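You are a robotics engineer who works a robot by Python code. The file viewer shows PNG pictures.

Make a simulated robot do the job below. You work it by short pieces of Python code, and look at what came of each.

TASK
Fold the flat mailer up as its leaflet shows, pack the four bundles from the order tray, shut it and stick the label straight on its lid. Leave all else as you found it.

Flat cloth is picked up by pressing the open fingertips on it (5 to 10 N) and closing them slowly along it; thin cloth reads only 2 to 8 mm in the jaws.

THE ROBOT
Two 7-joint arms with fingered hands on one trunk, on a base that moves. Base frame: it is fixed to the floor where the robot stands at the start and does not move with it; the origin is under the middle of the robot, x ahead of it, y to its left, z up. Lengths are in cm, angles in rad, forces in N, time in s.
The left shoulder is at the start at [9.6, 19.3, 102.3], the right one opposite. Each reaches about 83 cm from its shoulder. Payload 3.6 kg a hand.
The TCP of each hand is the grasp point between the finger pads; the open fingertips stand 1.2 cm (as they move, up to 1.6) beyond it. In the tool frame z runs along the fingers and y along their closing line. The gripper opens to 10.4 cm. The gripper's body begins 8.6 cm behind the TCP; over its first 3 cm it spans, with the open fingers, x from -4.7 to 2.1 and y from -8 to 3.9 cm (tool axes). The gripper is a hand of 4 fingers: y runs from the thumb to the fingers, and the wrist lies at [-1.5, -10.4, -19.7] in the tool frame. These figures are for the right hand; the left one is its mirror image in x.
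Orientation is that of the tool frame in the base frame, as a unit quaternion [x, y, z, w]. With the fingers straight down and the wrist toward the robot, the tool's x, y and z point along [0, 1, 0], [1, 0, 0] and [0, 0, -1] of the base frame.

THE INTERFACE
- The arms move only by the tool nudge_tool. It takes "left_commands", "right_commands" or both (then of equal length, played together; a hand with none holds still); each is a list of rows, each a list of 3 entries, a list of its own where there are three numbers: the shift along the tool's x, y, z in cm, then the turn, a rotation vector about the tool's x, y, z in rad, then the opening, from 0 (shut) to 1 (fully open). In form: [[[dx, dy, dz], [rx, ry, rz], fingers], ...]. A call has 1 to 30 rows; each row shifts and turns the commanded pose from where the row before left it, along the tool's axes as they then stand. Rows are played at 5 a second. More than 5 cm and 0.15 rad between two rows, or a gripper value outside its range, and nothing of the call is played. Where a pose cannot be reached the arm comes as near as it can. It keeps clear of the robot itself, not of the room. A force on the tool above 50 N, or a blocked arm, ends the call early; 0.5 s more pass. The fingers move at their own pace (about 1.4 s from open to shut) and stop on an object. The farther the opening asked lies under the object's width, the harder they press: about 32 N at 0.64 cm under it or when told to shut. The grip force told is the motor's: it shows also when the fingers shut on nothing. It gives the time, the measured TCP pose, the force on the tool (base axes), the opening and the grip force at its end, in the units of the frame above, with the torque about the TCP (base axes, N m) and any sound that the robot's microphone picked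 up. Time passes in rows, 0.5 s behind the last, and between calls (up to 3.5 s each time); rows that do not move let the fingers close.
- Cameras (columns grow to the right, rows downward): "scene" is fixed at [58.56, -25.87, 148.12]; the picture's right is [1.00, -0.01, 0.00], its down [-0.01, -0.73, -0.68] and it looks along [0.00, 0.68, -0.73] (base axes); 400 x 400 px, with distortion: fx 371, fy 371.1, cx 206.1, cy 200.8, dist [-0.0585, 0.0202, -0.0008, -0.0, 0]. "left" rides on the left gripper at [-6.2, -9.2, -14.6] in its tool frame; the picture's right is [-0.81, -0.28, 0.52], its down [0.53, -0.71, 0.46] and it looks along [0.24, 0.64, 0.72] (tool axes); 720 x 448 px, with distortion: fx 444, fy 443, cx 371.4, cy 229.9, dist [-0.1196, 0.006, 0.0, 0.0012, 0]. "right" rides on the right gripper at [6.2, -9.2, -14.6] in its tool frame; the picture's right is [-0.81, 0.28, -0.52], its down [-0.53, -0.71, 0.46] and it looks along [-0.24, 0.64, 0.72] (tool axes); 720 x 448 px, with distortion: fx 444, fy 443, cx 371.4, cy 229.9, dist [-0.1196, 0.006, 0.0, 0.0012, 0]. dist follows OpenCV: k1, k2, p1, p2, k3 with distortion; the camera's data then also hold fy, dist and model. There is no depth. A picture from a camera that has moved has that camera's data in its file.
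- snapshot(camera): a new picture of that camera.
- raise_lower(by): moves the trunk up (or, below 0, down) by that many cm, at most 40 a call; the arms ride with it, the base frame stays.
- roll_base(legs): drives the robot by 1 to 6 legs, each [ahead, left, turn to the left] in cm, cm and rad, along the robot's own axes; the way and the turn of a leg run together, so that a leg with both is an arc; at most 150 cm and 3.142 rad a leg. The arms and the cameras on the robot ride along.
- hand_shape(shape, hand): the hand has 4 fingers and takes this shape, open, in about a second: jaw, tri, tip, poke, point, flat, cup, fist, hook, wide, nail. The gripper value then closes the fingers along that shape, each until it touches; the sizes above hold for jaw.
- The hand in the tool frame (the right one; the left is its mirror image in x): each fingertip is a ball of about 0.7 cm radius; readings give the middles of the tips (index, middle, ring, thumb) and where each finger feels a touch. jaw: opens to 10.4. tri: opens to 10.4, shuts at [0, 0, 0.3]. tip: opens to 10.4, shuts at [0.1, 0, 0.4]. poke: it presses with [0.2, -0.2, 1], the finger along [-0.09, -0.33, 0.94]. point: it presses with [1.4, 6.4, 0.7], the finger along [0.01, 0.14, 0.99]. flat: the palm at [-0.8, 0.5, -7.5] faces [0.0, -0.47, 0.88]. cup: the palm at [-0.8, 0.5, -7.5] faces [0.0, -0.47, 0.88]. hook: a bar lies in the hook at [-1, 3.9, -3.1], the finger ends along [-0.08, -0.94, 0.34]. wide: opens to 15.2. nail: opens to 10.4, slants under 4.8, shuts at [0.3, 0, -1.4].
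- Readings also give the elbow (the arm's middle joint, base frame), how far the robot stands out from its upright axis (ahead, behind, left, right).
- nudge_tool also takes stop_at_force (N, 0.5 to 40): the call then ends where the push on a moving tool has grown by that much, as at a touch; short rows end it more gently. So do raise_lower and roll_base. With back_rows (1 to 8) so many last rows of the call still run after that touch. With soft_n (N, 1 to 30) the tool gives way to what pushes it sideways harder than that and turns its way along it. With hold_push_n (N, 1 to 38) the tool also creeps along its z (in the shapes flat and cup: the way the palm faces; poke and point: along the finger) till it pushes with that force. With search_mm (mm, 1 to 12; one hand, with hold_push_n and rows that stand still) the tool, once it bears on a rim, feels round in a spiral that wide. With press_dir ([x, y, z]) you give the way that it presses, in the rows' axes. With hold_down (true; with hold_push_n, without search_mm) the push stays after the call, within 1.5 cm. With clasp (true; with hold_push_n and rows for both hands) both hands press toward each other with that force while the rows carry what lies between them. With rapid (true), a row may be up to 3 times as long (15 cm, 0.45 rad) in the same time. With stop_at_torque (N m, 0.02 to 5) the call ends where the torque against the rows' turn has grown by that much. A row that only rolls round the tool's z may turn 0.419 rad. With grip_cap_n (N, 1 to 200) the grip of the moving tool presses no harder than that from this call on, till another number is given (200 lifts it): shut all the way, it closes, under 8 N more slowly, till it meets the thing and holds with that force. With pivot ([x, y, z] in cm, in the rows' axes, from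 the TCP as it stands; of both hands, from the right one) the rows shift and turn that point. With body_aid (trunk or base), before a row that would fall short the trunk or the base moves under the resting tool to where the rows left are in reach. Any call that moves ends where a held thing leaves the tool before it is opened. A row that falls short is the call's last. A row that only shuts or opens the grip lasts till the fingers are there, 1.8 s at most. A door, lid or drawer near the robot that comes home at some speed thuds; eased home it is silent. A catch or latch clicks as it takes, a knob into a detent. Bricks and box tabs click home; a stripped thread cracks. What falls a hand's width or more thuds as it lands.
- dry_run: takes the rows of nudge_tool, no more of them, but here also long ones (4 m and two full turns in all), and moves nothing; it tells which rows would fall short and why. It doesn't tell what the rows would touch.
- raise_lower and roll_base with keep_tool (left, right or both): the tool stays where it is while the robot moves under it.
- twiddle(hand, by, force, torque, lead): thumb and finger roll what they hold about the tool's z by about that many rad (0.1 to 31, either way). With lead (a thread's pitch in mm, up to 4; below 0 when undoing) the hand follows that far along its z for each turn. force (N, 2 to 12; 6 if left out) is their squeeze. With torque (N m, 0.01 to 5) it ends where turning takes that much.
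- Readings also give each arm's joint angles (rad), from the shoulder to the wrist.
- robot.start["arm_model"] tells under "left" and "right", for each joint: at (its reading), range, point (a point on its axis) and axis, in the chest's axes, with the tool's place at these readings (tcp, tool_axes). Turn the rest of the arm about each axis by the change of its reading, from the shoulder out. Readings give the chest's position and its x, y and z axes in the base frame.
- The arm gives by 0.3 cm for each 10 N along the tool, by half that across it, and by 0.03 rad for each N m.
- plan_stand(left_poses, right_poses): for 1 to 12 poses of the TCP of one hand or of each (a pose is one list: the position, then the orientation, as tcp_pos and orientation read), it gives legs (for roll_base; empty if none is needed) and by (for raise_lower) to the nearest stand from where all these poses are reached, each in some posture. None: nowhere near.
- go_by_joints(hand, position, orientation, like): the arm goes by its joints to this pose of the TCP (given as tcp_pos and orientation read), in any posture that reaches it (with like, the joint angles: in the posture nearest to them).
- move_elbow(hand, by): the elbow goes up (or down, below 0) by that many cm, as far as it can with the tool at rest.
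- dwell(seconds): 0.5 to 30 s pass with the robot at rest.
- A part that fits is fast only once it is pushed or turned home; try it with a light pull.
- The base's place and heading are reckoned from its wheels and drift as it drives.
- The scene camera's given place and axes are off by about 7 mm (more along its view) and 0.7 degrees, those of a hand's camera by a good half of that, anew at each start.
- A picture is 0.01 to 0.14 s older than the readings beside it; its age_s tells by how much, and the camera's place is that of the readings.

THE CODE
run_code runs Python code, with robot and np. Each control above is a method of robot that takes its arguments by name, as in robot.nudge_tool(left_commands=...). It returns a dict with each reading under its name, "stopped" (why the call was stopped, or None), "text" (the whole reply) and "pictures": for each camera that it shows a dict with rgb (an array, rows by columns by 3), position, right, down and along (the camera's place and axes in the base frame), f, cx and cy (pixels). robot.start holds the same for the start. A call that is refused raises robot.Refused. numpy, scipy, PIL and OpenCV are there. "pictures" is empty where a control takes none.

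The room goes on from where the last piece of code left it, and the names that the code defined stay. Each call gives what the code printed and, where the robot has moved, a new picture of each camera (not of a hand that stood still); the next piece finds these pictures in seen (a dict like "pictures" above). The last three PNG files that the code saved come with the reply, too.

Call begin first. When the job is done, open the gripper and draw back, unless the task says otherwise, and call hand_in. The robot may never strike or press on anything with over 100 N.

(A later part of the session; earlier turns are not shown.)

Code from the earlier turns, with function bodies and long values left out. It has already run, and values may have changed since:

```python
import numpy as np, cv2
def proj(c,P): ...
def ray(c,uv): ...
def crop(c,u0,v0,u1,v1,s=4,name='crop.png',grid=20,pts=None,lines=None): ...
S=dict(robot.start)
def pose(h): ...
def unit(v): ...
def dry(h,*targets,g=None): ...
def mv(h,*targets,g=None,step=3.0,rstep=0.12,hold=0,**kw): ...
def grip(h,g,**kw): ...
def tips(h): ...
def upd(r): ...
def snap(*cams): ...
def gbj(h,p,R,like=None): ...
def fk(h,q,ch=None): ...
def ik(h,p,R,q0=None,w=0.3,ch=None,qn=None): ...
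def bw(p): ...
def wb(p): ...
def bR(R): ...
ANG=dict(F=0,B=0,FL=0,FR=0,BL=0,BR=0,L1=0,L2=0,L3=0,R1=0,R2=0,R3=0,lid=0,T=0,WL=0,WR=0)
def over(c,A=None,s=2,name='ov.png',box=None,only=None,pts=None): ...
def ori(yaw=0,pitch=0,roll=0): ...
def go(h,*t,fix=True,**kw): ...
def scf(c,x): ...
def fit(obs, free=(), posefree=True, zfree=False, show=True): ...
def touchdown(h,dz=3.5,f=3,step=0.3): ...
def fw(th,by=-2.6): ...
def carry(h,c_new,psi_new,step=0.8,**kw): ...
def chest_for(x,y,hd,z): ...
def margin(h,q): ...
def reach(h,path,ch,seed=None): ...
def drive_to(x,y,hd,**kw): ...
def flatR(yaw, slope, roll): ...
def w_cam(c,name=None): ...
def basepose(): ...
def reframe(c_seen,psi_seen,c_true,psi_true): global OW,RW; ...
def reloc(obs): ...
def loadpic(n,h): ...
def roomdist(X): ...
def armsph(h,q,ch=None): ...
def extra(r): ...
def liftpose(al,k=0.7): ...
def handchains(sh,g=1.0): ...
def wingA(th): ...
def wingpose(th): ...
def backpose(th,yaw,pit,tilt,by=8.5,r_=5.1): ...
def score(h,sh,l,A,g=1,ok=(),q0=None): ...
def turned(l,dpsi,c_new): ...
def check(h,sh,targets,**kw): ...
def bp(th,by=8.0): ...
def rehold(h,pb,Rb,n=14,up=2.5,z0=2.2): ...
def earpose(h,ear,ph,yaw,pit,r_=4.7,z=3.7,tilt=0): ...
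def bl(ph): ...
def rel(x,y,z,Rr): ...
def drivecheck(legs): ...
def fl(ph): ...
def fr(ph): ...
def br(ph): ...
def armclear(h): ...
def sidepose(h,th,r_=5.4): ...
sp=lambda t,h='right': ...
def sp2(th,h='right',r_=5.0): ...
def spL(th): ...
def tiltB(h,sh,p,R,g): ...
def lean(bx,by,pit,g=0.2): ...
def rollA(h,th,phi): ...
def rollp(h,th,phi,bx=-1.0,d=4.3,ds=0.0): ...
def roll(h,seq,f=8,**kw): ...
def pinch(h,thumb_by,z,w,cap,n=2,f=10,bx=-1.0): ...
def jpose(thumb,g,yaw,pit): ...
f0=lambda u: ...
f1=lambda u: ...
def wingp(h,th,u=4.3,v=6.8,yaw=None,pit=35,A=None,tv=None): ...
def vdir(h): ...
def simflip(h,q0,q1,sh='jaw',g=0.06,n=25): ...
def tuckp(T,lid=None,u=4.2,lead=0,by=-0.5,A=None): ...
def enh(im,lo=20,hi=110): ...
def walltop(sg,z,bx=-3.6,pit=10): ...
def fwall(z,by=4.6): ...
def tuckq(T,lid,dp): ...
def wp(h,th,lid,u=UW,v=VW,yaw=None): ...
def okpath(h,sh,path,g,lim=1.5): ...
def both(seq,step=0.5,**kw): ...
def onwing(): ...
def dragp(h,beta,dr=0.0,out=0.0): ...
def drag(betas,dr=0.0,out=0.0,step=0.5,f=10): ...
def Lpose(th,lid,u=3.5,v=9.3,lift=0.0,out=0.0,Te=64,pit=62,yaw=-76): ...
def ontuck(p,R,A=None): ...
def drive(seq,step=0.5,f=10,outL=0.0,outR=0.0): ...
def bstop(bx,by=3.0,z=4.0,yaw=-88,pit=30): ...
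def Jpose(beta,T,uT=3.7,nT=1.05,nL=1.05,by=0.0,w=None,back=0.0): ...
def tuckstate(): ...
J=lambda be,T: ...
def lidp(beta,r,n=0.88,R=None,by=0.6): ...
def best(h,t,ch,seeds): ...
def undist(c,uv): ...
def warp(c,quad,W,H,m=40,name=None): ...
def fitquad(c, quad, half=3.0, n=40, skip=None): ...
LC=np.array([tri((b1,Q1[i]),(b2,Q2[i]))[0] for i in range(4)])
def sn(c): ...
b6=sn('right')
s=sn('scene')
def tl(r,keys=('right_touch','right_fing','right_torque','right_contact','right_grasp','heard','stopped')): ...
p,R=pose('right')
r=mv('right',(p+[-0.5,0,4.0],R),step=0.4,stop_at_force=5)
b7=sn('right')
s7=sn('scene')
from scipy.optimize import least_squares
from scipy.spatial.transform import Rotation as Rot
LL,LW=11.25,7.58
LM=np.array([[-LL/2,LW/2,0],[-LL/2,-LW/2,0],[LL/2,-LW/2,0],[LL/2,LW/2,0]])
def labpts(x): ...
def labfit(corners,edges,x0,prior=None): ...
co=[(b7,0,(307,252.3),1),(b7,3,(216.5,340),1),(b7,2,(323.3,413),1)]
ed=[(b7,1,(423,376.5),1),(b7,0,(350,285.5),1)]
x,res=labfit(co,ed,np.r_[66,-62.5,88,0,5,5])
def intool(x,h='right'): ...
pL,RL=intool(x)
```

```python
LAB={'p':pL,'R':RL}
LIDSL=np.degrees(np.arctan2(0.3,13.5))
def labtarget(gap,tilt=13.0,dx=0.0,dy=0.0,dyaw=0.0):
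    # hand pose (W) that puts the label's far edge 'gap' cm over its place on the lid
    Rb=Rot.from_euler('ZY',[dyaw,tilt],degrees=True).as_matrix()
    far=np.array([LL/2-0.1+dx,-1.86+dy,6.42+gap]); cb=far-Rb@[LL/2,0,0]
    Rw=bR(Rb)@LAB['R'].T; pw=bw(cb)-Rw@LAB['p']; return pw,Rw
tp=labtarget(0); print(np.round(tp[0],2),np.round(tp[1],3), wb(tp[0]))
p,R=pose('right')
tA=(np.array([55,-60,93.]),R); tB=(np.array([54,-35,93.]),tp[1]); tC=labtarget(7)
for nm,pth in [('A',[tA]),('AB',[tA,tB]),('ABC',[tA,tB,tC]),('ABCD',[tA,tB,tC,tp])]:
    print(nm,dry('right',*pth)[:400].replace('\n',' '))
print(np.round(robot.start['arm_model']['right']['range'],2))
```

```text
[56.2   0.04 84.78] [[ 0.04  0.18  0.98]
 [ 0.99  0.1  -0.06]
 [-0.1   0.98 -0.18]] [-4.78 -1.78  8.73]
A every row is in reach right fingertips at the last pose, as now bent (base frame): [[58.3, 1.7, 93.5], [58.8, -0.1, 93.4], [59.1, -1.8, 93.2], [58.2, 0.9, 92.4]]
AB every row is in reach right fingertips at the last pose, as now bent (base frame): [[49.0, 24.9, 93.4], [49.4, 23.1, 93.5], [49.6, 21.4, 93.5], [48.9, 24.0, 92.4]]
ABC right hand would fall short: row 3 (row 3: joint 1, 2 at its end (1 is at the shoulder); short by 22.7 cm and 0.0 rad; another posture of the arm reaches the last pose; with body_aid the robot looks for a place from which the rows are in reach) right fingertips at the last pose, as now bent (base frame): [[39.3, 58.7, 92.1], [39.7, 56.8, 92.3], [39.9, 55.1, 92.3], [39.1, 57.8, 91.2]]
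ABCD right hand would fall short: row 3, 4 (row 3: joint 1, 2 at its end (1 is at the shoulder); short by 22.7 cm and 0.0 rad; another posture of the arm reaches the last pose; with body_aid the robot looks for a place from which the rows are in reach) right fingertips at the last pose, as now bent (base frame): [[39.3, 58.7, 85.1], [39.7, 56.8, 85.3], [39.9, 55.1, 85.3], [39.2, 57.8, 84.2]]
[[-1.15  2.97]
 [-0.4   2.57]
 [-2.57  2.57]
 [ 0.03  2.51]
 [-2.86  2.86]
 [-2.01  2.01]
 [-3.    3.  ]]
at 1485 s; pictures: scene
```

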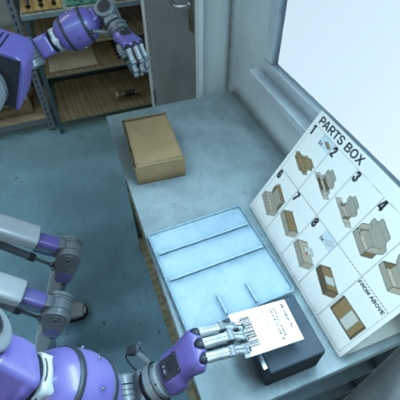

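```python
p,R=pose('right')
tA=(np.array([56,-60,94.]),R); tB=(np.array([55,-42,96.]),ori(5,75,0))
print(okpath('right','jaw',[tA,tB],0.0))
r=go('right',tA,tB,step=2.0,rstep=0.08,stop_at_force=8)
print(S['right_elbow'])
tl(r)
tC=labtarget(8)
print(dry('right',tC)[:300])
```

```text
(True, [], 'every row is in reach\nright fingertips at the last pose, as now bent (base frame): [[52.2, 18.7, 96.4], [52.9, 16.9, 96.')
  right at [ 54.98 -42.07  96.07] err [-0.02 -0.07  0.07] F=[0.09 1.45 0.3 ] q=[-0.35  1.75  0.25  2.33  1.78  1.14 -0.59]
[ 14.55 -59.33 107.75]
['right_contact_force: [0.0, -0.3, 0.5]', 'right_torque: [0.0, -0.01, -0.01]', 'right_grasp_force: 15.2', 'right_fingertips: [[0.62, 0.52, 0.43], [-1.04, 0.39, 0.35], [-2.75, 0.09, 0.0], [0.06, -0.47, 0.21]]', 'right_touch: [[0.6, 0.07, 0.29], [-1.06, -0.08, 0.34], [-2.64, -0.26, 0.0], [0.02, 0.08, 0.29]]']
right hand would fall short: row 1 (row 1: joint 1, 2 at its end (1 is at the shoulder); short by 20.4 cm and 0.105 rad; another posture of the arm reaches the last pose; with body_aid the robot looks for a place from which the rows are in reach)
right fingertips at the last pose, as now bent (base
at 1497 s; pictures: scene, right
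```

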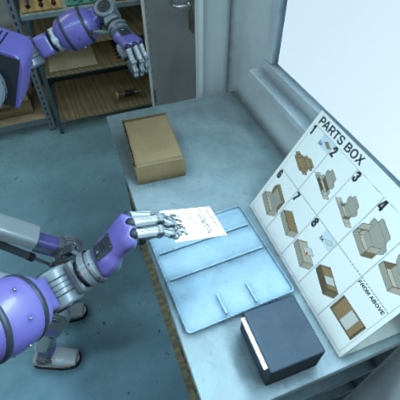

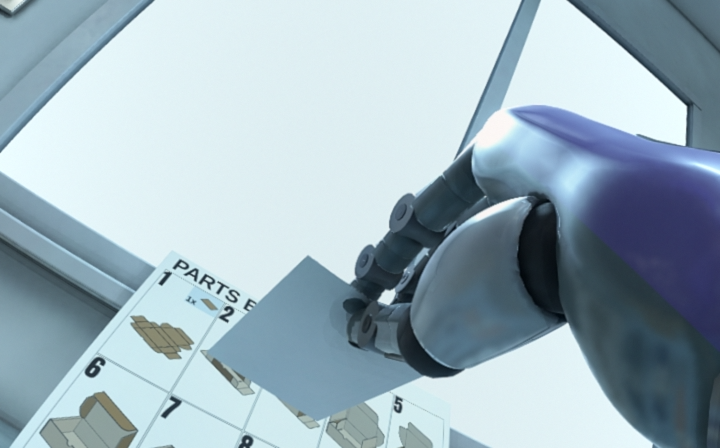

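```python
r=upd(robot.move_elbow(hand='right',by=-15))
print(r['stopped'],np.round(S['right_joint angles'],2),S['right_elbow'],pose('right')[0])
print(dry('right',tC)[:300])
print(dry('right',tC,labtarget(0))[:300])
```

```text
None [-0.69  1.64  0.66  2.34  1.76  1.01 -0.63] [ 11.98 -59.27 104.84] [ 55.13 -42.    96.06]
right hand would fall short: row 1 (row 1: joint 1, 2 at its end (1 is at the shoulder); short by 20.4 cm and 0.105 rad; another posture of the arm reaches the last pose; with body_aid the robot looks for a place from which the rows are in reach)
right fingertips at the last pose, as now bent (base 
right hand would fall short: row 1, 2 (row 1: joint 1, 2 at its end (1 is at the shoulder); short by 20.4 cm and 0.105 rad; another posture of the arm reaches the last pose; with body_aid the robot looks for a place from which the rows are in reach)
right fingertips at the last pose, as now bent (ba
at 1499 s; pictures: scene
```

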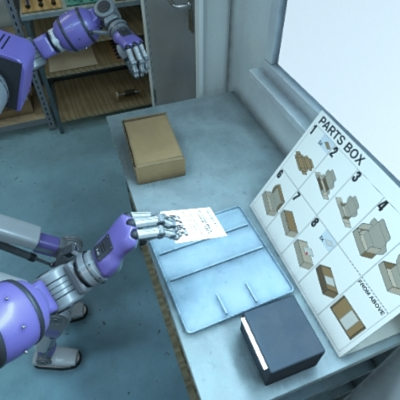

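```python
RNG=np.array(robot.start['arm_model']['right']['range'])
def margin(q): return float(np.min(np.minimum(q-RNG[:,0],RNG[:,1]-q)))
def sols(h,p,R,n=150,ch=None):
    rs=np.random.RandomState(0); out=[]
    rg=np.array(robot.start['arm_model'][h]['range'])
    for i in range(n):
        q0=rg[:,0]+rs.rand(7)*(rg[:,1]-rg[:,0])
        try: q,ep,er=ik(h,p,R,q0,ch=ch,qn=q0)
        except Exception as e: print(e); break
        if ep<0.1 and er<0.01: out.append(q)
    return np.array(out)
p,R=pose('right')
print(fk('right',np.array(S['right_joint angles'])))
A_=sols('right',p,R); A_=A_[A_[:,5]>0]; A_=A_[np.argsort(A_[:,0])]
for q in A_[::max(1,len(A_)//25)]: print(np.round(q,2),round(margin(q),2))
print()
B_=sols('right',*labtarget(0)); B_=B_[np.argsort(B_[:,0])]
for q in B_[::max(1,len(B_)//25)]: print(np.round(q,2),round(margin(q),2))
```

```text
(array([ 55.1 , -42.2 ,  96.06]), array([[-0.09,  0.26,  0.96],
       [ 1.  ,  0.02,  0.08],
       [ 0.  ,  0.97, -0.26]]), array([[ 17.66, -21.7 , 106.  ],
       [ 15.92, -28.27, 106.  ],
       [ 14.08, -37.45, 106.16],
       [ 12.1 , -59.35, 104.82],
       [ 19.78, -56.58,  99.63],
       [ 33.56, -45.59,  91.09],
       [ 38.64, -45.15,  93.15]]))
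[-1.1   1.62  1.09  2.34  1.76  0.98 -0.63] 0.06
[-0.96  1.62  0.95  2.34  1.76  0.98 -0.63] 0.17
[-0.67  1.64  0.64  2.34  1.77  1.01 -0.63] 0.17
[ 0.21  1.16 -0.    2.34  1.67  0.53 -0.73] 0.17
[ 0.21  1.03  0.06  2.34  1.65  0.39 -0.76] 0.17
[ 0.27  0.71  0.18  2.34  1.65  0.04 -0.87] 0.17
[ 0.28  0.69  0.19  2.34  1.82  0.03 -1.05] 0.17
[ 0.28  0.68  0.19  2.34  2.1   0.01 -1.33] 0.17
[ 0.28  0.68  0.19  2.34  2.39  0.01 -1.62] 0.17
[ 0.28  0.67  0.2   2.34 -2.82  0.01 -2.7 ] 0.04
[ 0.28  0.67  0.2   2.34 -2.82  0.01 -2.7 ] 0.04
[ 0.28  0.67  0.2   2.34 -2.82  0.01 -2.7 ] 0.04
[ 0.28  0.67  0.2   2.34 -2.56  0.01 -2.96] 0.04
[ 0.28  0.67  0.2   2.34 -2.82  0.01 -2.7 ] 0.04
[ 0.28  0.67  0.2   2.34 -2.82  0.01 -2.7 ] 0.04
[ 0.28  0.67  0.2   2.34 -2.82  0.01 -2.7 ] 0.04
[ 0.28  0.67  0.2   2.34 -2.7   0.01 -2.82] 0.16
[ 0.28  0.67  0.2   2.34 -2.82  0.01 -2.7 ] 0.04
[ 0.28  0.67  0.2   2.34 -2.63  0.01 -2.89] 0.11
[ 0.29  0.66  0.2   2.34 -2.56  0.01 -2.96] 0.04
[ 0.36  0.41  0.3   2.34 -1.64  0.28  2.31] 0.17
[ 0.47  1.47 -0.42  2.34  1.73  0.86 -0.66] 0.17
[ 0.69  1.5  -0.66  2.34  1.74  0.9  -0.65] 0.17
[ 0.8  -0.36  0.78  2.34 -1.81  1.23  2.1 ] 0.04
[ 1.01  1.52 -1.    2.34  1.75  0.93 -0.64] 0.17
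[ 1.24  1.53 -1.23  2.34  1.75  0.94 -0.64] 0.17
[ 1.41  1.53 -1.41  2.34  1.75  0.95 -0.64] 0.17
[ 1.49  1.53 -1.49  2.34  1.75  0.95 -0.64] 0.17
[ 1.64  1.53 -1.64  2.34  1.75  0.96 -0.64] 0.17

[ 0.13 -0.36 -0.77  1.74  0.06  0.55 -0.84] 0.04
[ 0.13 -0.36 -0.77  1.74  0.06  0.55 -0.84] 0.04
[ 0.13 -0.36 -0.77  1.74  0.06  0.55 -0.84] 0.04
[ 0.13 -0.36 -0.77  1.74  0.06  0.55 -0.84] 0.04
[ 0.13 -0.36 -0.77  1.74  0.06  0.55 -0.85] 0.04
[ 0.13 -0.36 -0.77  1.74  0.06  0.55 -0.84] 0.04
[ 0.13 -0.36 -0.77  1.74  0.06  0.55 -0.84] 0.04
[ 0.13 -0.36 -0.77  1.74  0.06  0.55 -0.84] 0.04
[ 0.22 -0.28 -0.85  1.74  0.36  0.57 -1.08] 0.12
[ 0.24 -0.27 -0.87  1.74  0.41  0.58 -1.12] 0.14
[ 0.28 -0.24 -0.9   1.74  0.52  0.61 -1.2 ] 0.17
[ 0.28 -0.23 -0.91  1.74 -2.61 -0.61  1.93] 0.17
[ 0.33 -0.2  -0.95  1.74  0.65  0.64 -1.3 ] 0.2
[ 0.37 -0.17 -0.99  1.74  0.74  0.68 -1.37] 0.23
[ 0.38 -0.16 -1.    1.74  0.77  0.69 -1.39] 0.24
[ 0.43 -0.13 -1.05  1.74  0.87  0.74 -1.45] 0.27
[ 0.48 -0.1  -1.09  1.74 -2.19 -0.78  1.64] 0.3
[ 0.54 -0.07 -1.15  1.74 -2.09 -0.84  1.58] 0.33
[ 0.58 -0.06 -1.18  1.74  1.1   0.88 -1.59] 0.34
[ 0.61 -0.04 -1.21  1.74  1.14  0.92 -1.61] 0.36
[ 0.66 -0.03 -1.26  1.74 -1.94 -0.96  1.51] 0.37
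[ 0.69 -0.02 -1.28  1.74  1.23  0.99 -1.64] 0.38
[ 0.69 -0.02 -1.29  1.74  1.24  1.   -1.65] 0.38
[ 0.77  0.   -1.36  1.74 -1.82 -1.09  1.46] 0.4
[ 0.78  0.   -1.37  1.74  1.33  1.1  -1.68] 0.41
[ 0.82  0.01 -1.4   1.74 -1.78 -1.13  1.45] 0.41
[ 0.83  0.01 -1.41  1.74 -1.77 -1.14  1.45] 0.41
[ 0.84  0.01 -1.43  1.74  1.38  1.16 -1.7 ] 0.42
[ 0.95  0.02 -1.53  1.74 -1.66 -1.27  1.43] 0.43
[ 0.99  0.03 -1.57  1.74 -1.63 -1.32  1.43] 0.43
[ 1.01  0.03 -1.58  1.74  1.53  1.34 -1.72] 0.43
[ 1.03  0.03 -1.6   1.74 -1.59 -1.36  1.42] 0.43
[ 1.11  0.02 -1.68  1.74 -1.53 -1.44  1.42] 0.42
[ 1.32 -0.02 -1.88  1.74 -1.35 -1.68  1.45] 0.33
[ 1.35 -0.03 -1.9   1.74 -1.32 -1.71  1.46] 0.3
at 1499 s; pictures: none, as the robot has not moved
```

```python
q0=np.array(S['right_joint angles'])
def simpath(q0,q1,n=11):
    for t in np.linspace(0,1,n):
        p_,R_,J=fk('right',q0*(1-t)+q1*t); far=p_+R_@(LAB['p']+LAB['R']@[LL/2,0,0])
        print(round(t,1),np.round(p_,1),'far',np.round(far,1),'elbow',np.round(J[3],1),'z axis',np.round(R_[:,2],2))
tM=(np.array([55,-30,97.]),ori(5,75,0))
q1,ep,er=ik('right',*tM,np.array([0.3,0.9,-0.3,2.3,1.6,0.6,-0.9]),qn=np.array([0.3,0.9,-0.3,2.3,1.6,0.6,-0.9])); print(np.round(q1,2),ep,er)
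simpath(q0,q1)
```

```text
[ 0.61  0.89 -0.54  2.47  1.96  0.62 -1.41] 1.6267517093616288 0.03476209675211384
0.0 [ 55.1 -42.2  96.1] far [ 65.1 -41.1  92.9] elbow [ 12.1 -59.4 104.8] z axis [ 0.96  0.08 -0.26]
0.1 [ 54.2 -44.2  95.6] far [ 64.3 -44.   92.2] elbow [  9.9 -59.  104.2] z axis [ 0.96  0.   -0.28]
0.2 [ 53.5 -45.7  94.9] far [ 63.4 -46.2  91.4] elbow [  8.1 -58.5 103. ] z axis [ 0.95 -0.07 -0.3 ]
0.3 [ 52.8 -46.4  94.2] far [ 62.7 -47.5  90.5] elbow [  6.6 -57.8 101.3] z axis [ 0.94 -0.12 -0.31]
0.4 [ 52.5 -46.4  93.5] far [ 62.3 -47.8  89.7] elbow [  5.6 -57.1  99.3] z axis [ 0.93 -0.15 -0.32]
0.5 [ 52.6 -45.6  92.9] far [ 62.3 -47.1  89. ] elbow [  5.1 -56.3  96.9] z axis [ 0.93 -0.15 -0.33]
0.6 [ 53.  -44.   92.5] far [ 62.7 -45.3  88.6] elbow [  5.3 -55.4  94.4] z axis [ 0.93 -0.14 -0.33]
0.7 [ 53.7 -41.7  92.6] far [ 63.6 -42.6  88.8] elbow [  6.2 -54.5  91.8] z axis [ 0.94 -0.11 -0.32]
0.8 [ 54.7 -38.5  93.1] far [ 64.6 -38.9  89.5] elbow [  7.7 -53.5  89.4] z axis [ 0.95 -0.05 -0.3 ]
0.9 [ 55.6 -34.7  94.2] far [ 65.6 -34.4  91. ] elbow [  9.8 -52.6  87.2] z axis [ 0.96  0.02 -0.27]
1.0 [ 56.2 -30.4  96. ] far [ 66.3 -29.2  93.2] elbow [ 12.4 -51.6  85.3] z axis [ 0.97  0.1  -0.23]
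at 1499 s; pictures: none, as the robot has not moved
```

```python
tM=(np.array([62,-25,95.]),ori(8,72,0))
for sd in ([0.6,0.8,-0.7,2.1,1.6,0.7,-1.2],[0.9,0.8,-1.0,2.1,1.6,0.9,-1.2]):
    sd=np.array(sd); q1,ep,er=ik('right',*tM,sd,qn=sd); print(np.round(q1,2),round(ep,2),round(er,3))
    simpath(q0,q1,6)
tC=labtarget(9)
sd=np.array([0.7,0.1,-1.3,1.8,1.3,1.0,-1.6]); q2,ep,er=ik('right',*tC,sd,qn=sd); print(np.round(q2,2),ep,er)
simpath(q1,q2,6)
print(); simpath(q0,q2,11)
```

```text
[ 1.01  0.77 -0.88  2.35  2.23  0.74 -1.65] 0.01 0.0
0.0 [ 55.1 -42.2  96.1] far [ 65.1 -41.1  92.9] elbow [ 12.1 -59.4 104.8] z axis [ 0.96  0.08 -0.26]
0.2 [ 53.5 -48.3  94.6] far [ 63.4 -49.8  91. ] elbow [  7.6 -58.3 102.4] z axis [ 0.94 -0.15 -0.3 ]
0.4 [ 53.1 -50.1  92.1] far [ 62.5 -52.6  88.1] elbow [  5.7 -56.6  97.3] z axis [ 0.9  -0.26 -0.34]
0.6 [ 55.3 -46.4  90.2] far [ 64.7 -48.6  85.8] elbow [  7.6 -54.7  91.4] z axis [ 0.9  -0.23 -0.38]
0.8 [ 59.4 -37.7  90.9] far [ 69.  -38.3  86.6] elbow [ 13.3 -52.7  86.5] z axis [ 0.92 -0.08 -0.37]
1.0 [ 62. -25.  95.] far [ 71.8 -23.4  91.3] elbow [ 21.5 -50.5  84.6] z axis [ 0.94  0.13 -0.31]
[ 1.16  0.84 -1.06  2.35  2.2   0.84 -1.53] 0.0 0.0
0.0 [ 55.1 -42.2  96.1] far [ 65.1 -41.1  92.9] elbow [ 12.1 -59.4 104.8] z axis [ 0.96  0.08 -0.26]
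0.2 [ 53.6 -48.   94.9] far [ 63.6 -49.3  91.5] elbow [  8.  -58.4 102.6] z axis [ 0.95 -0.14 -0.29]
0.4 [ 53.4 -49.6  92.8] far [ 63.  -51.9  89. ] elbow [  6.6 -57.   97.8] z axis [ 0.92 -0.24 -0.32]
0.6 [ 55.8 -45.8  91.1] far [ 65.4 -47.8  87.1] elbow [  8.9 -55.5  92.3] z axis [ 0.91 -0.21 -0.35]
0.8 [ 59.7 -37.1  91.9] far [ 69.4 -37.6  87.8] elbow [ 14.9 -54.1  88.2] z axis [ 0.94 -0.07 -0.35]
1.0 [ 62. -25.  95.] far [ 71.8 -23.4  91.3] elbow [ 23.2 -52.5  87.5] z axis [ 0.94  0.13 -0.31]
[ 0.71 -0.09 -1.26  1.97  1.45  0.9  -2.01] 0.002629026734194621 0.00012178162127685863
0.0 [ 62. -25.  95.] far [ 71.8 -23.4  91.3] elbow [ 23.2 -52.5  87.5] z axis [ 0.94  0.13 -0.31]
0.2 [ 62.  -20.1  92.2] far [ 71.8 -18.8  88.8] elbow [ 24.2 -48.   83.1] z axis [ 0.95  0.11 -0.29]
0.4 [ 61.2 -14.9  90.5] far [ 71.2 -13.8  87.3] elbow [ 24.3 -42.6  79.4] z axis [ 0.96  0.09 -0.27]
0.6 [59.8 -9.5 90.1] far [69.9 -8.8 87.2] elbow [ 23.7 -36.6  76.8] z axis [ 0.97  0.05 -0.24]
0.8 [58.1 -4.4 91.2] far [68.3 -4.3 88.5] elbow [ 22.7 -30.3  75.5] z axis [ 0.98  0.   -0.21]
1.0 [56.2  0.  93.8] far [66.5 -0.5 91.5] elbow [ 21.3 -23.9  75.4] z axis [ 0.98 -0.06 -0.18]

0.0 [ 55.1 -42.2  96.1] far [ 65.1 -41.1  92.9] elbow [ 12.1 -59.4 104.8] z axis [ 0.96  0.08 -0.26]
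0.1 [ 52.2 -48.9  92.8] far [ 62.1 -50.3  89.4] elbow [  7.1 -58.2 102.8] z axis [ 0.94 -0.15 -0.29]
0.2 [ 48.9 -53.1  88.7] far [ 58.2 -56.6  84.9] elbow [  3.1 -56.1  99.5] z axis [ 0.88 -0.34 -0.32]
0.3 [ 46.2 -54.4  83.9] far [ 54.6 -59.2  79.6] elbow [  0.5 -53.3  95.2] z axis [ 0.81 -0.47 -0.37]
0.4 [ 45.1 -52.6  78.9] far [ 52.8 -58.   74.1] elbow [ -0.5 -49.9  90.3] z axis [ 0.74 -0.52 -0.42]
0.5 [ 45.9 -47.8  74.8] far [ 53.3 -53.1  69.4] elbow [  0.3 -46.   85.4] z axis [ 0.71 -0.53 -0.47]
0.6 [ 48.6 -40.4  72.6] far [ 56.1 -45.3  66.9] elbow [  2.6 -41.8  81. ] z axis [ 0.72 -0.48 -0.51]
0.7 [ 52.4 -31.2  73.4] far [ 60.3 -35.2  67.7] elbow [  6.3 -37.4  77.6] z axis [ 0.76 -0.4  -0.51]
0.8 [ 55.9 -20.8  77.5] far [ 64.6 -23.8  72.3] elbow [ 11.  -32.8  75.4] z axis [ 0.84 -0.3  -0.46]
0.9 [ 57.6 -10.1  84.6] far [ 67.2 -11.9  80.5] elbow [ 16.2 -28.3  74.7] z axis [ 0.92 -0.19 -0.35]
1.0 [56.2  0.  93.8] far [66.5 -0.5 91.5] elbow [ 21.3 -23.9  75.4] z axis [ 0.98 -0.06 -0.18]
at 1499 s; pictures: none, as the robot has not moved
```

```python
p,R=pose('right')
r=go('right',(np.array([58.5,-40,98.5]),R),step=1.5,stop_at_force=8)
q0=np.array(S['right_joint angles'])
tM=(np.array([63.5,-25,97.]),ori(8,72,0)); sd=np.array([1.1,0.85,-1.0,2.3,2.1,0.85,-1.5])
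q1,ep,er=ik('right',*tM,sd,qn=sd); print(np.round(q1,2),round(ep,2),round(er,3)); simpath(q0,q1,6)
if ep<0.1:
    r=gbj('right',*tM,like=list(map(float,q1)))
    print(np.round(S['right_joint angles'],2),pose('right')[0]); 
    print(dry('right',(np.array([61,-10,95.]),tC[1]),tC)[:300]); print(dry('right',(np.array([61,-10,95.]),tC[1]),tC,labtarget(0))[:300])
b8=sn('right')
```

```text
right at [ 58.32 -39.84  98.33] err [-0.18  0.16 -0.17] F=[ 0.06 -0.44 -0.4 ] q=[-0.67  1.8   0.7   2.34  1.95  1.08 -0.72]
[ 1.21  0.81 -1.03  2.33  2.29  0.83 -1.59] 0.0 0.0
0.0 [ 58.4 -39.8  98.2] far [ 68.4 -38.7  95.1] elbow [ 17.1 -59.5 106.8] z axis [ 0.96  0.09 -0.26]
0.2 [ 56.2 -48.3  97.5] far [ 66. -50.  94.] elbow [ 11.1 -59.2 105.5] z axis [ 0.94 -0.18 -0.29]
0.4 [ 54.7 -51.6  95.1] far [ 64.1 -54.6  91.2] elbow [  8.  -58.  100.4] z axis [ 0.89 -0.31 -0.33]
0.6 [ 56.6 -48.5  92.7] far [ 65.9 -51.1  88.4] elbow [  9.5 -56.3  94.1] z axis [ 0.89 -0.27 -0.37]
0.8 [ 60.9 -39.   93.1] far [ 70.5 -39.9  88.9] elbow [ 15.6 -54.4  89.2] z axis [ 0.92 -0.11 -0.37]
1.0 [ 63.5 -25.   97. ] far [ 73.3 -23.4  93.4] elbow [ 24.6 -52.2  88.1] z axis [ 0.94  0.13 -0.31]
t=1504.0 stop=None
  right p=[ 63.55 -25.09  97.01] F=[ 0.42  0.28 -0.5 ] T=[ 0.01 -0.01 -0.04] w=0.00 gf=15.4
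  ! right_touch: [[0.78, -0.1, 0.31], [-1.08, 0.04, 0.35], [-2.66, -0.01, 0.05], [0.09, -0.11, 0.24]]
  ! stops so far: 1
[-0.819, 2.403, 0.864, 2.327, 2.328, 1.464, -0.979]
[-0.82  2.4   0.86  2.33  2.33  1.46 -0.98] [ 63.55 -25.09  97.01]
right hand would fall short: row 1, 2 (row 1: joint 1, 2 at its end (1 is at the shoulder); short by 9.2 cm and 0.14 rad; another posture of the arm reaches the last pose; with body_aid the robot looks for a place from which the rows are in reach)
right fingertips at the last pose, as now bent (base
right hand would fall short: row 1, 2, 3 (row 1: joint 1, 2 at its end (1 is at the shoulder); short by 9.2 cm and 0.14 rad; another posture of the arm reaches the last pose; with body_aid the robot looks for a place from which the rows are in reach)
right fingertips at the last pose, as now bent (b
at 1504 s; pictures: scene, right
```

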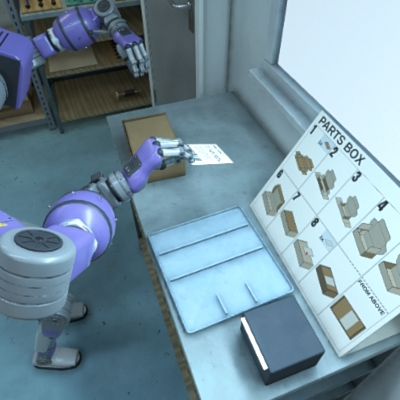

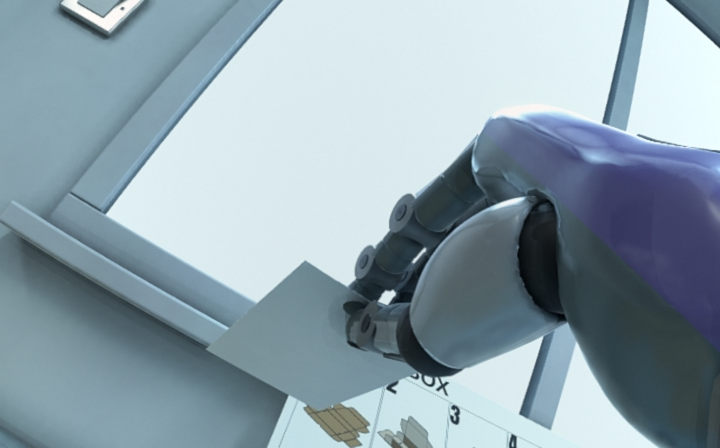

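```python
tB=(np.array([55,-42,96.]),ori(5,75,0))
r=go('right',tB,step=2.0,rstep=0.08,stop_at_force=8)
q0=np.array(S['right_joint angles'])
sd=np.array([0.3,1.25,-0.15,2.34,1.68,0.62,-0.72]); q1,ep,er=ik('right',*tB,sd,qn=sd); print(np.round(q1,2),round(ep,2),round(er,3)); simpath(q0,q1,6)
if ep<0.1 and q1[1]<1.45:
    r=gbj('right',*tB,like=list(map(float,q1)))
    print(np.round(S['right_joint angles'],2),pose('right')[0],S['right_elbow']); 
    print(dry('right',tM,(np.array([61,-10,95.]),tC[1]),tC,labtarget(0))[:300])
```

```text
right at [ 54.87 -41.85  96.08] err [-0.13  0.15  0.08] F=[ 0.75  1.22 -0.2 ] q=[-0.58  1.66  0.53  2.35  1.77  1.06 -0.64]
[ 0.21  1.28 -0.09  2.34  1.68  0.67 -0.7 ] 0.0 0.0
0.0 [ 55.  -41.9  96.2] far [ 65.  -40.9  93.1] elbow [ 12.8 -59.4 105.6] z axis [ 0.96  0.08 -0.26]
0.2 [ 54.5 -43.4  96.3] far [ 64.5 -42.7  93.1] elbow [ 10.6 -59.1 104.9] z axis [ 0.96  0.05 -0.27]
0.4 [ 54.1 -44.2  96.2] far [ 64.2 -43.7  93. ] elbow [  8.8 -58.6 103.5] z axis [ 0.96  0.03 -0.27]
0.6 [ 54.1 -44.3  96.1] far [ 64.1 -43.8  92.8] elbow [  7.7 -58.1 101.5] z axis [ 0.96  0.03 -0.27]
0.8 [ 54.4 -43.6  96. ] far [ 64.4 -42.9  92.7] elbow [  7.2 -57.4  99.2] z axis [ 0.96  0.04 -0.27]
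1.0 [ 55. -42.  96.] far [ 65.  -40.9  92.9] elbow [  7.5 -56.8  96.6] z axis [ 0.96  0.08 -0.26]
t=1513.6 stop=None
  right p=[ 55.07 -42.05  95.95] F=[-0.03  0.22  0.4 ] T=[-0.01  0.    0.  ] w=0.00 gf=14.7
  ! right_touch: [[1.1, -0.04, 0.36], [-1.03, -0.11, 0.22], [-2.72, -0.15, -0.01], [0.02, -0.17, 0.3]]
  ! stops so far: 1
[-0.583, 1.665, 0.525, 2.337, 1.758, 1.056, -0.621]
[-0.58  1.66  0.52  2.34  1.76  1.06 -0.62] [ 55.07 -42.05  95.95] [ 12.72 -59.29 105.7 ]
right hand would fall short: row 2, 3, 4 (row 2: joint 1, 2 at its end (1 is at the shoulder); short by 8.9 cm and 0.14 rad; another posture of the arm reaches the last pose; with body_aid the robot looks for a place from which the rows are in reach)
right fingertips at the last pose, as now bent (b
at 1514 s; pictures: scene, right
```

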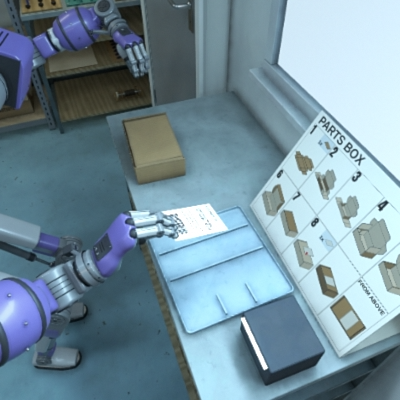

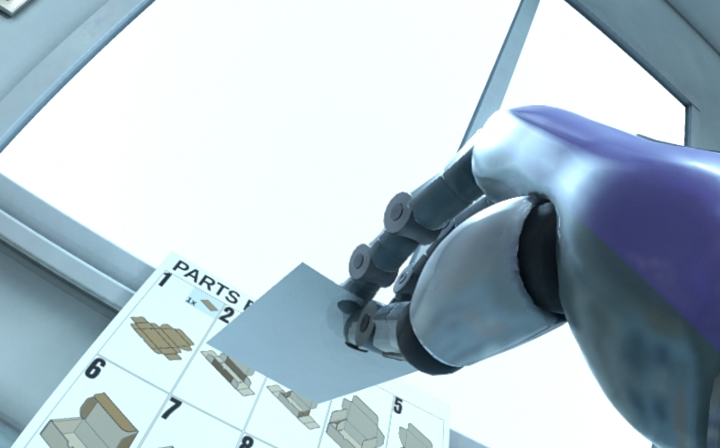

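```python
import dis
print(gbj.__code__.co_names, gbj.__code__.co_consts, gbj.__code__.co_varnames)
dis.dis(gbj)
r=grip('right',0.0,grip_cap_n=8); tl(r)
```

```text
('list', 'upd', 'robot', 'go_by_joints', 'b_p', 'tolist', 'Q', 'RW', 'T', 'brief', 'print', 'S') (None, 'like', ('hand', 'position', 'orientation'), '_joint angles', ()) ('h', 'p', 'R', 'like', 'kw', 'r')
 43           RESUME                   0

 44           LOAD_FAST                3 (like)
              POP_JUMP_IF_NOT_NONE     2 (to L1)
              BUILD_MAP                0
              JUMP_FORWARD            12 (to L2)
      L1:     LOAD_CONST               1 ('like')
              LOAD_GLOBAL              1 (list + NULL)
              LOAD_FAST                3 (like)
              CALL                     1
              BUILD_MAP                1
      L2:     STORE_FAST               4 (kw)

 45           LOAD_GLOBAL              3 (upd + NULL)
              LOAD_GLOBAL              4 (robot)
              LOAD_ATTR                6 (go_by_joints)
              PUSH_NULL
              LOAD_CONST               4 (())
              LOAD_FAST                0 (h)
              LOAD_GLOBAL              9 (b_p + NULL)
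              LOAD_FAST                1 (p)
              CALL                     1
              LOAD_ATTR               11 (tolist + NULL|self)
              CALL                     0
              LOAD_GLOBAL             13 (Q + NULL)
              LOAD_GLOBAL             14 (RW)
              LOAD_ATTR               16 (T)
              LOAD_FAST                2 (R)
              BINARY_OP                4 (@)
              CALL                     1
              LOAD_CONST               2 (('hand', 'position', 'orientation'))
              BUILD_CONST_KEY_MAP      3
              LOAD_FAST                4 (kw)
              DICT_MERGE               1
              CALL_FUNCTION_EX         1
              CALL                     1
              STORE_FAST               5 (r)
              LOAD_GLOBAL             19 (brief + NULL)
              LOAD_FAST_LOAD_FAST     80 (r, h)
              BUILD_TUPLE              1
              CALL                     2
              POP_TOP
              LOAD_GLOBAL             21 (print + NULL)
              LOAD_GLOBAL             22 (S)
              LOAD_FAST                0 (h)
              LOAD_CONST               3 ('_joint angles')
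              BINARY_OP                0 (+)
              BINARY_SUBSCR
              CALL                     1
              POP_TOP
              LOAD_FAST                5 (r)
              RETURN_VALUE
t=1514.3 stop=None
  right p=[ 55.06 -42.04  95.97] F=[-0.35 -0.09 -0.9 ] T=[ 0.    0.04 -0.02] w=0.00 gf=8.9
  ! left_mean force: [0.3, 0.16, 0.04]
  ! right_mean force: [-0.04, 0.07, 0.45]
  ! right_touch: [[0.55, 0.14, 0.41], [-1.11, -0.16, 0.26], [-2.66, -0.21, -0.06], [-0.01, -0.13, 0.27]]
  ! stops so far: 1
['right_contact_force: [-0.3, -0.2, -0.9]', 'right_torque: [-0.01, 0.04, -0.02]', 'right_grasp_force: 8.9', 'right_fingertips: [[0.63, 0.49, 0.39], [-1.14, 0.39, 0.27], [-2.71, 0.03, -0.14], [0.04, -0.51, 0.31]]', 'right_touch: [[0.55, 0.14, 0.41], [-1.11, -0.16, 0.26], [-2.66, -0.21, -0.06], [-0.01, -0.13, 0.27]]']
at 1514 s; pictures: scene
```

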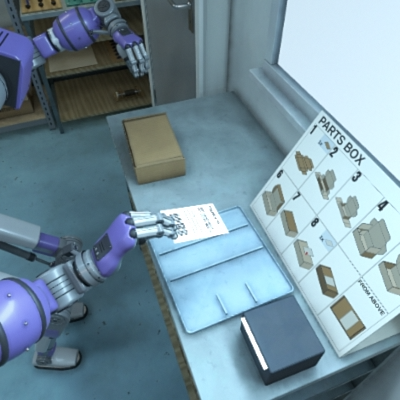

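```python
good=[]
tN=(np.array([61,-10,95.]),tC[1])
for x_ in (50,54):
  for y_ in (-46,-50,-55):
    for z_ in (91,96,101):
      for pit in (60,75):
        w=(np.array([x_,y_,z_*1.]),ori(5,pit,0))
        t=dry('right',w,tM,tN,tC,labtarget(0))
        if t.startswith('every'): good.append((x_,y_,z_,pit))
print(good)
```

```text
[(50, -46, 91, 75), (50, -50, 91, 75)]
at 1514 s; pictures: scene
```

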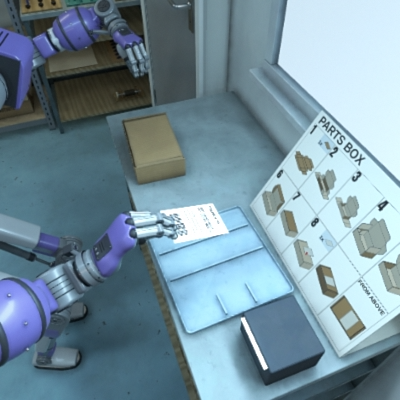

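```python
w=(np.array([50,-48,91.]),ori(5,75,0))
print(okpath('right','jaw',[w],0.0))
r=go('right',w,step=1.5,rstep=0.08,stop_at_force=8)
print(S['right_elbow']); tl(r)
print(dry('right',tM,tN,tC,labtarget(0))[:200])
```

```text
(True, [], 'every row is in reach\nright fingertips at the last pose, as now bent (base frame): [[49.4, 11.3, 91.4], [50.0, 9.7, 91.4')
  right at [ 50.09 -47.97  90.94] err [ 0.09  0.03 -0.06] F=[ 1.02  0.49 -0.3 ] q=[-0.62  1.43  0.46  2.17  1.37  1.01 -0.31]
[  5.87 -57.62 102.68]
['right_contact_force: [0.0, -0.7, -0.5]', 'right_torque: [0.02, 0.02, -0.05]', 'right_grasp_force: 7.9', 'right_fingertips: [[0.63, 0.49, 0.39], [-1.0, 0.54, 0.24], [-2.68, 0.49, -0.02], [0.1, -0.55, 0.21]]', 'right_touch: [[0.59, 0.06, 0.31], [-1.1, 0.18, 0.31], -, [0.06, -0.04, 0.31]]']
every row is in reach
right fingertips at the last pose, as now bent (base frame): [[39.3, 58.6, 85.1], [39.7, 56.9, 85.3], [39.9, 55.3, 85.5], [39.1, 57.9, 84.1]]
at 1519 s; pictures: scene, right
```

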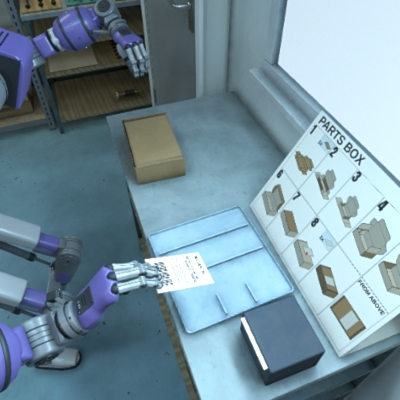

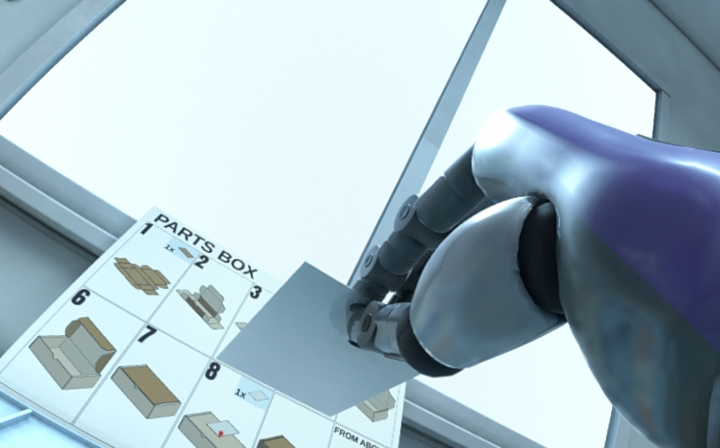

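```python
r=upd(robot.move_elbow(hand='right',by=-10))
print(r['stopped'],np.round(S['right_joint angles'],2),S['right_elbow'],pose('right')[0])
t=dry('right',tM,tN,tC,labtarget(0)); print(t[:200])
if t.startswith('every') and S['right_joint angles'][1]<1.45:
    r=go('right',(np.array([58,-38,95.]),ori(6,74,0)),tM,step=2.0,rstep=0.08,stop_at_force=8)
    t=dry('right',tN,tC,labtarget(0)); print(t[:200])
    if t.startswith('every'):
        r=go('right',tN,tC,step=2.0,rstep=0.08,stop_at_force=8); tl(r)
a9,b9,s9=snap('left','right','scene')
```

```text
None [-0.15  1.    0.29  2.17  0.96  0.56 -0.04] [  0.35 -51.66  92.39] [ 50.08 -47.92  90.99]
every row is in reach
right fingertips at the last pose, as now bent (base frame): [[39.1, 58.5, 85.2], [39.5, 56.9, 85.4], [39.7, 55.3, 85.6], [38.9, 57.8, 84.2]]
  right at [ 63.4  -24.85  97.1 ] err [-0.1   0.15  0.1 ] F=[-0.01 -0.63  0.  ] q=[ 0.61 -0.01 -0.21  2.33  0.42 -0.48 -0.33]
every row is in reach
right fingertips at the last pose, as now bent (base frame): [[39.5, 58.7, 85.2], [39.9, 57.1, 85.4], [40.0, 55.5, 85.6], [39.4, 58.0, 84.2]]
  right at [56.22  0.13 93.81] err [0.03 0.09 0.03] F=[0.48 0.47 0.4 ] q=[ 0.99 -0.04 -1.47  1.96 -1.52 -1.22  1.14]
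['right_contact_force: [-0.5, -0.6, -0.2]', 'right_torque: [-0.01, -0.02, 0.01]', 'right_grasp_force: 7.7', 'right_fingertips: [[0.63, 0.49, 0.39], [-1.09, 0.54, 0.36], [-2.68, 0.49, -0.02], [0.02, -0.63, 0.21]]', 'right_touch: [[0.64, 0.1, 0.28], [-1.1, 0.01, 0.28], -, [-0.03, 0.05, 0.26]]']
at 1546 s; pictures: scene, right
```

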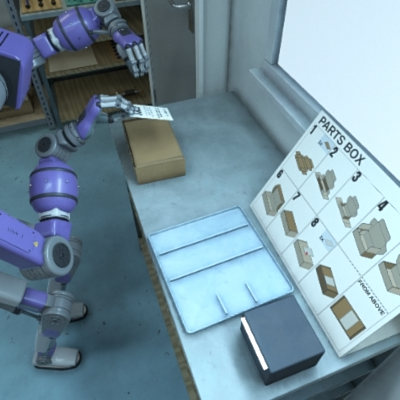

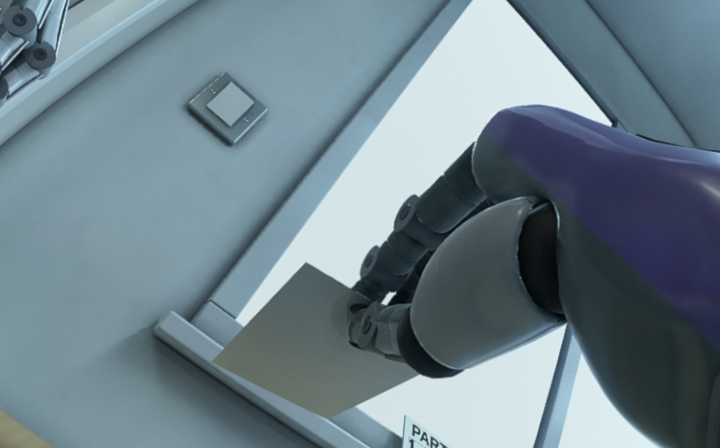

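```python
from PIL import Image
Image.fromarray(cv2.resize(a9['rgb'],None,fx=1.7,fy=1.7,interpolation=cv2.INTER_CUBIC)).save('c1.png')
crop(b9,190,240,450,440,s=4,name='c2.png',grid=10)
print(a9['position'])
over(a9,ANG,s=2,name='c3.png')
```

```text
[52.6  34.55 99.77]
at 1546 s; pictures: c1.png, c2.png, c3.png
```

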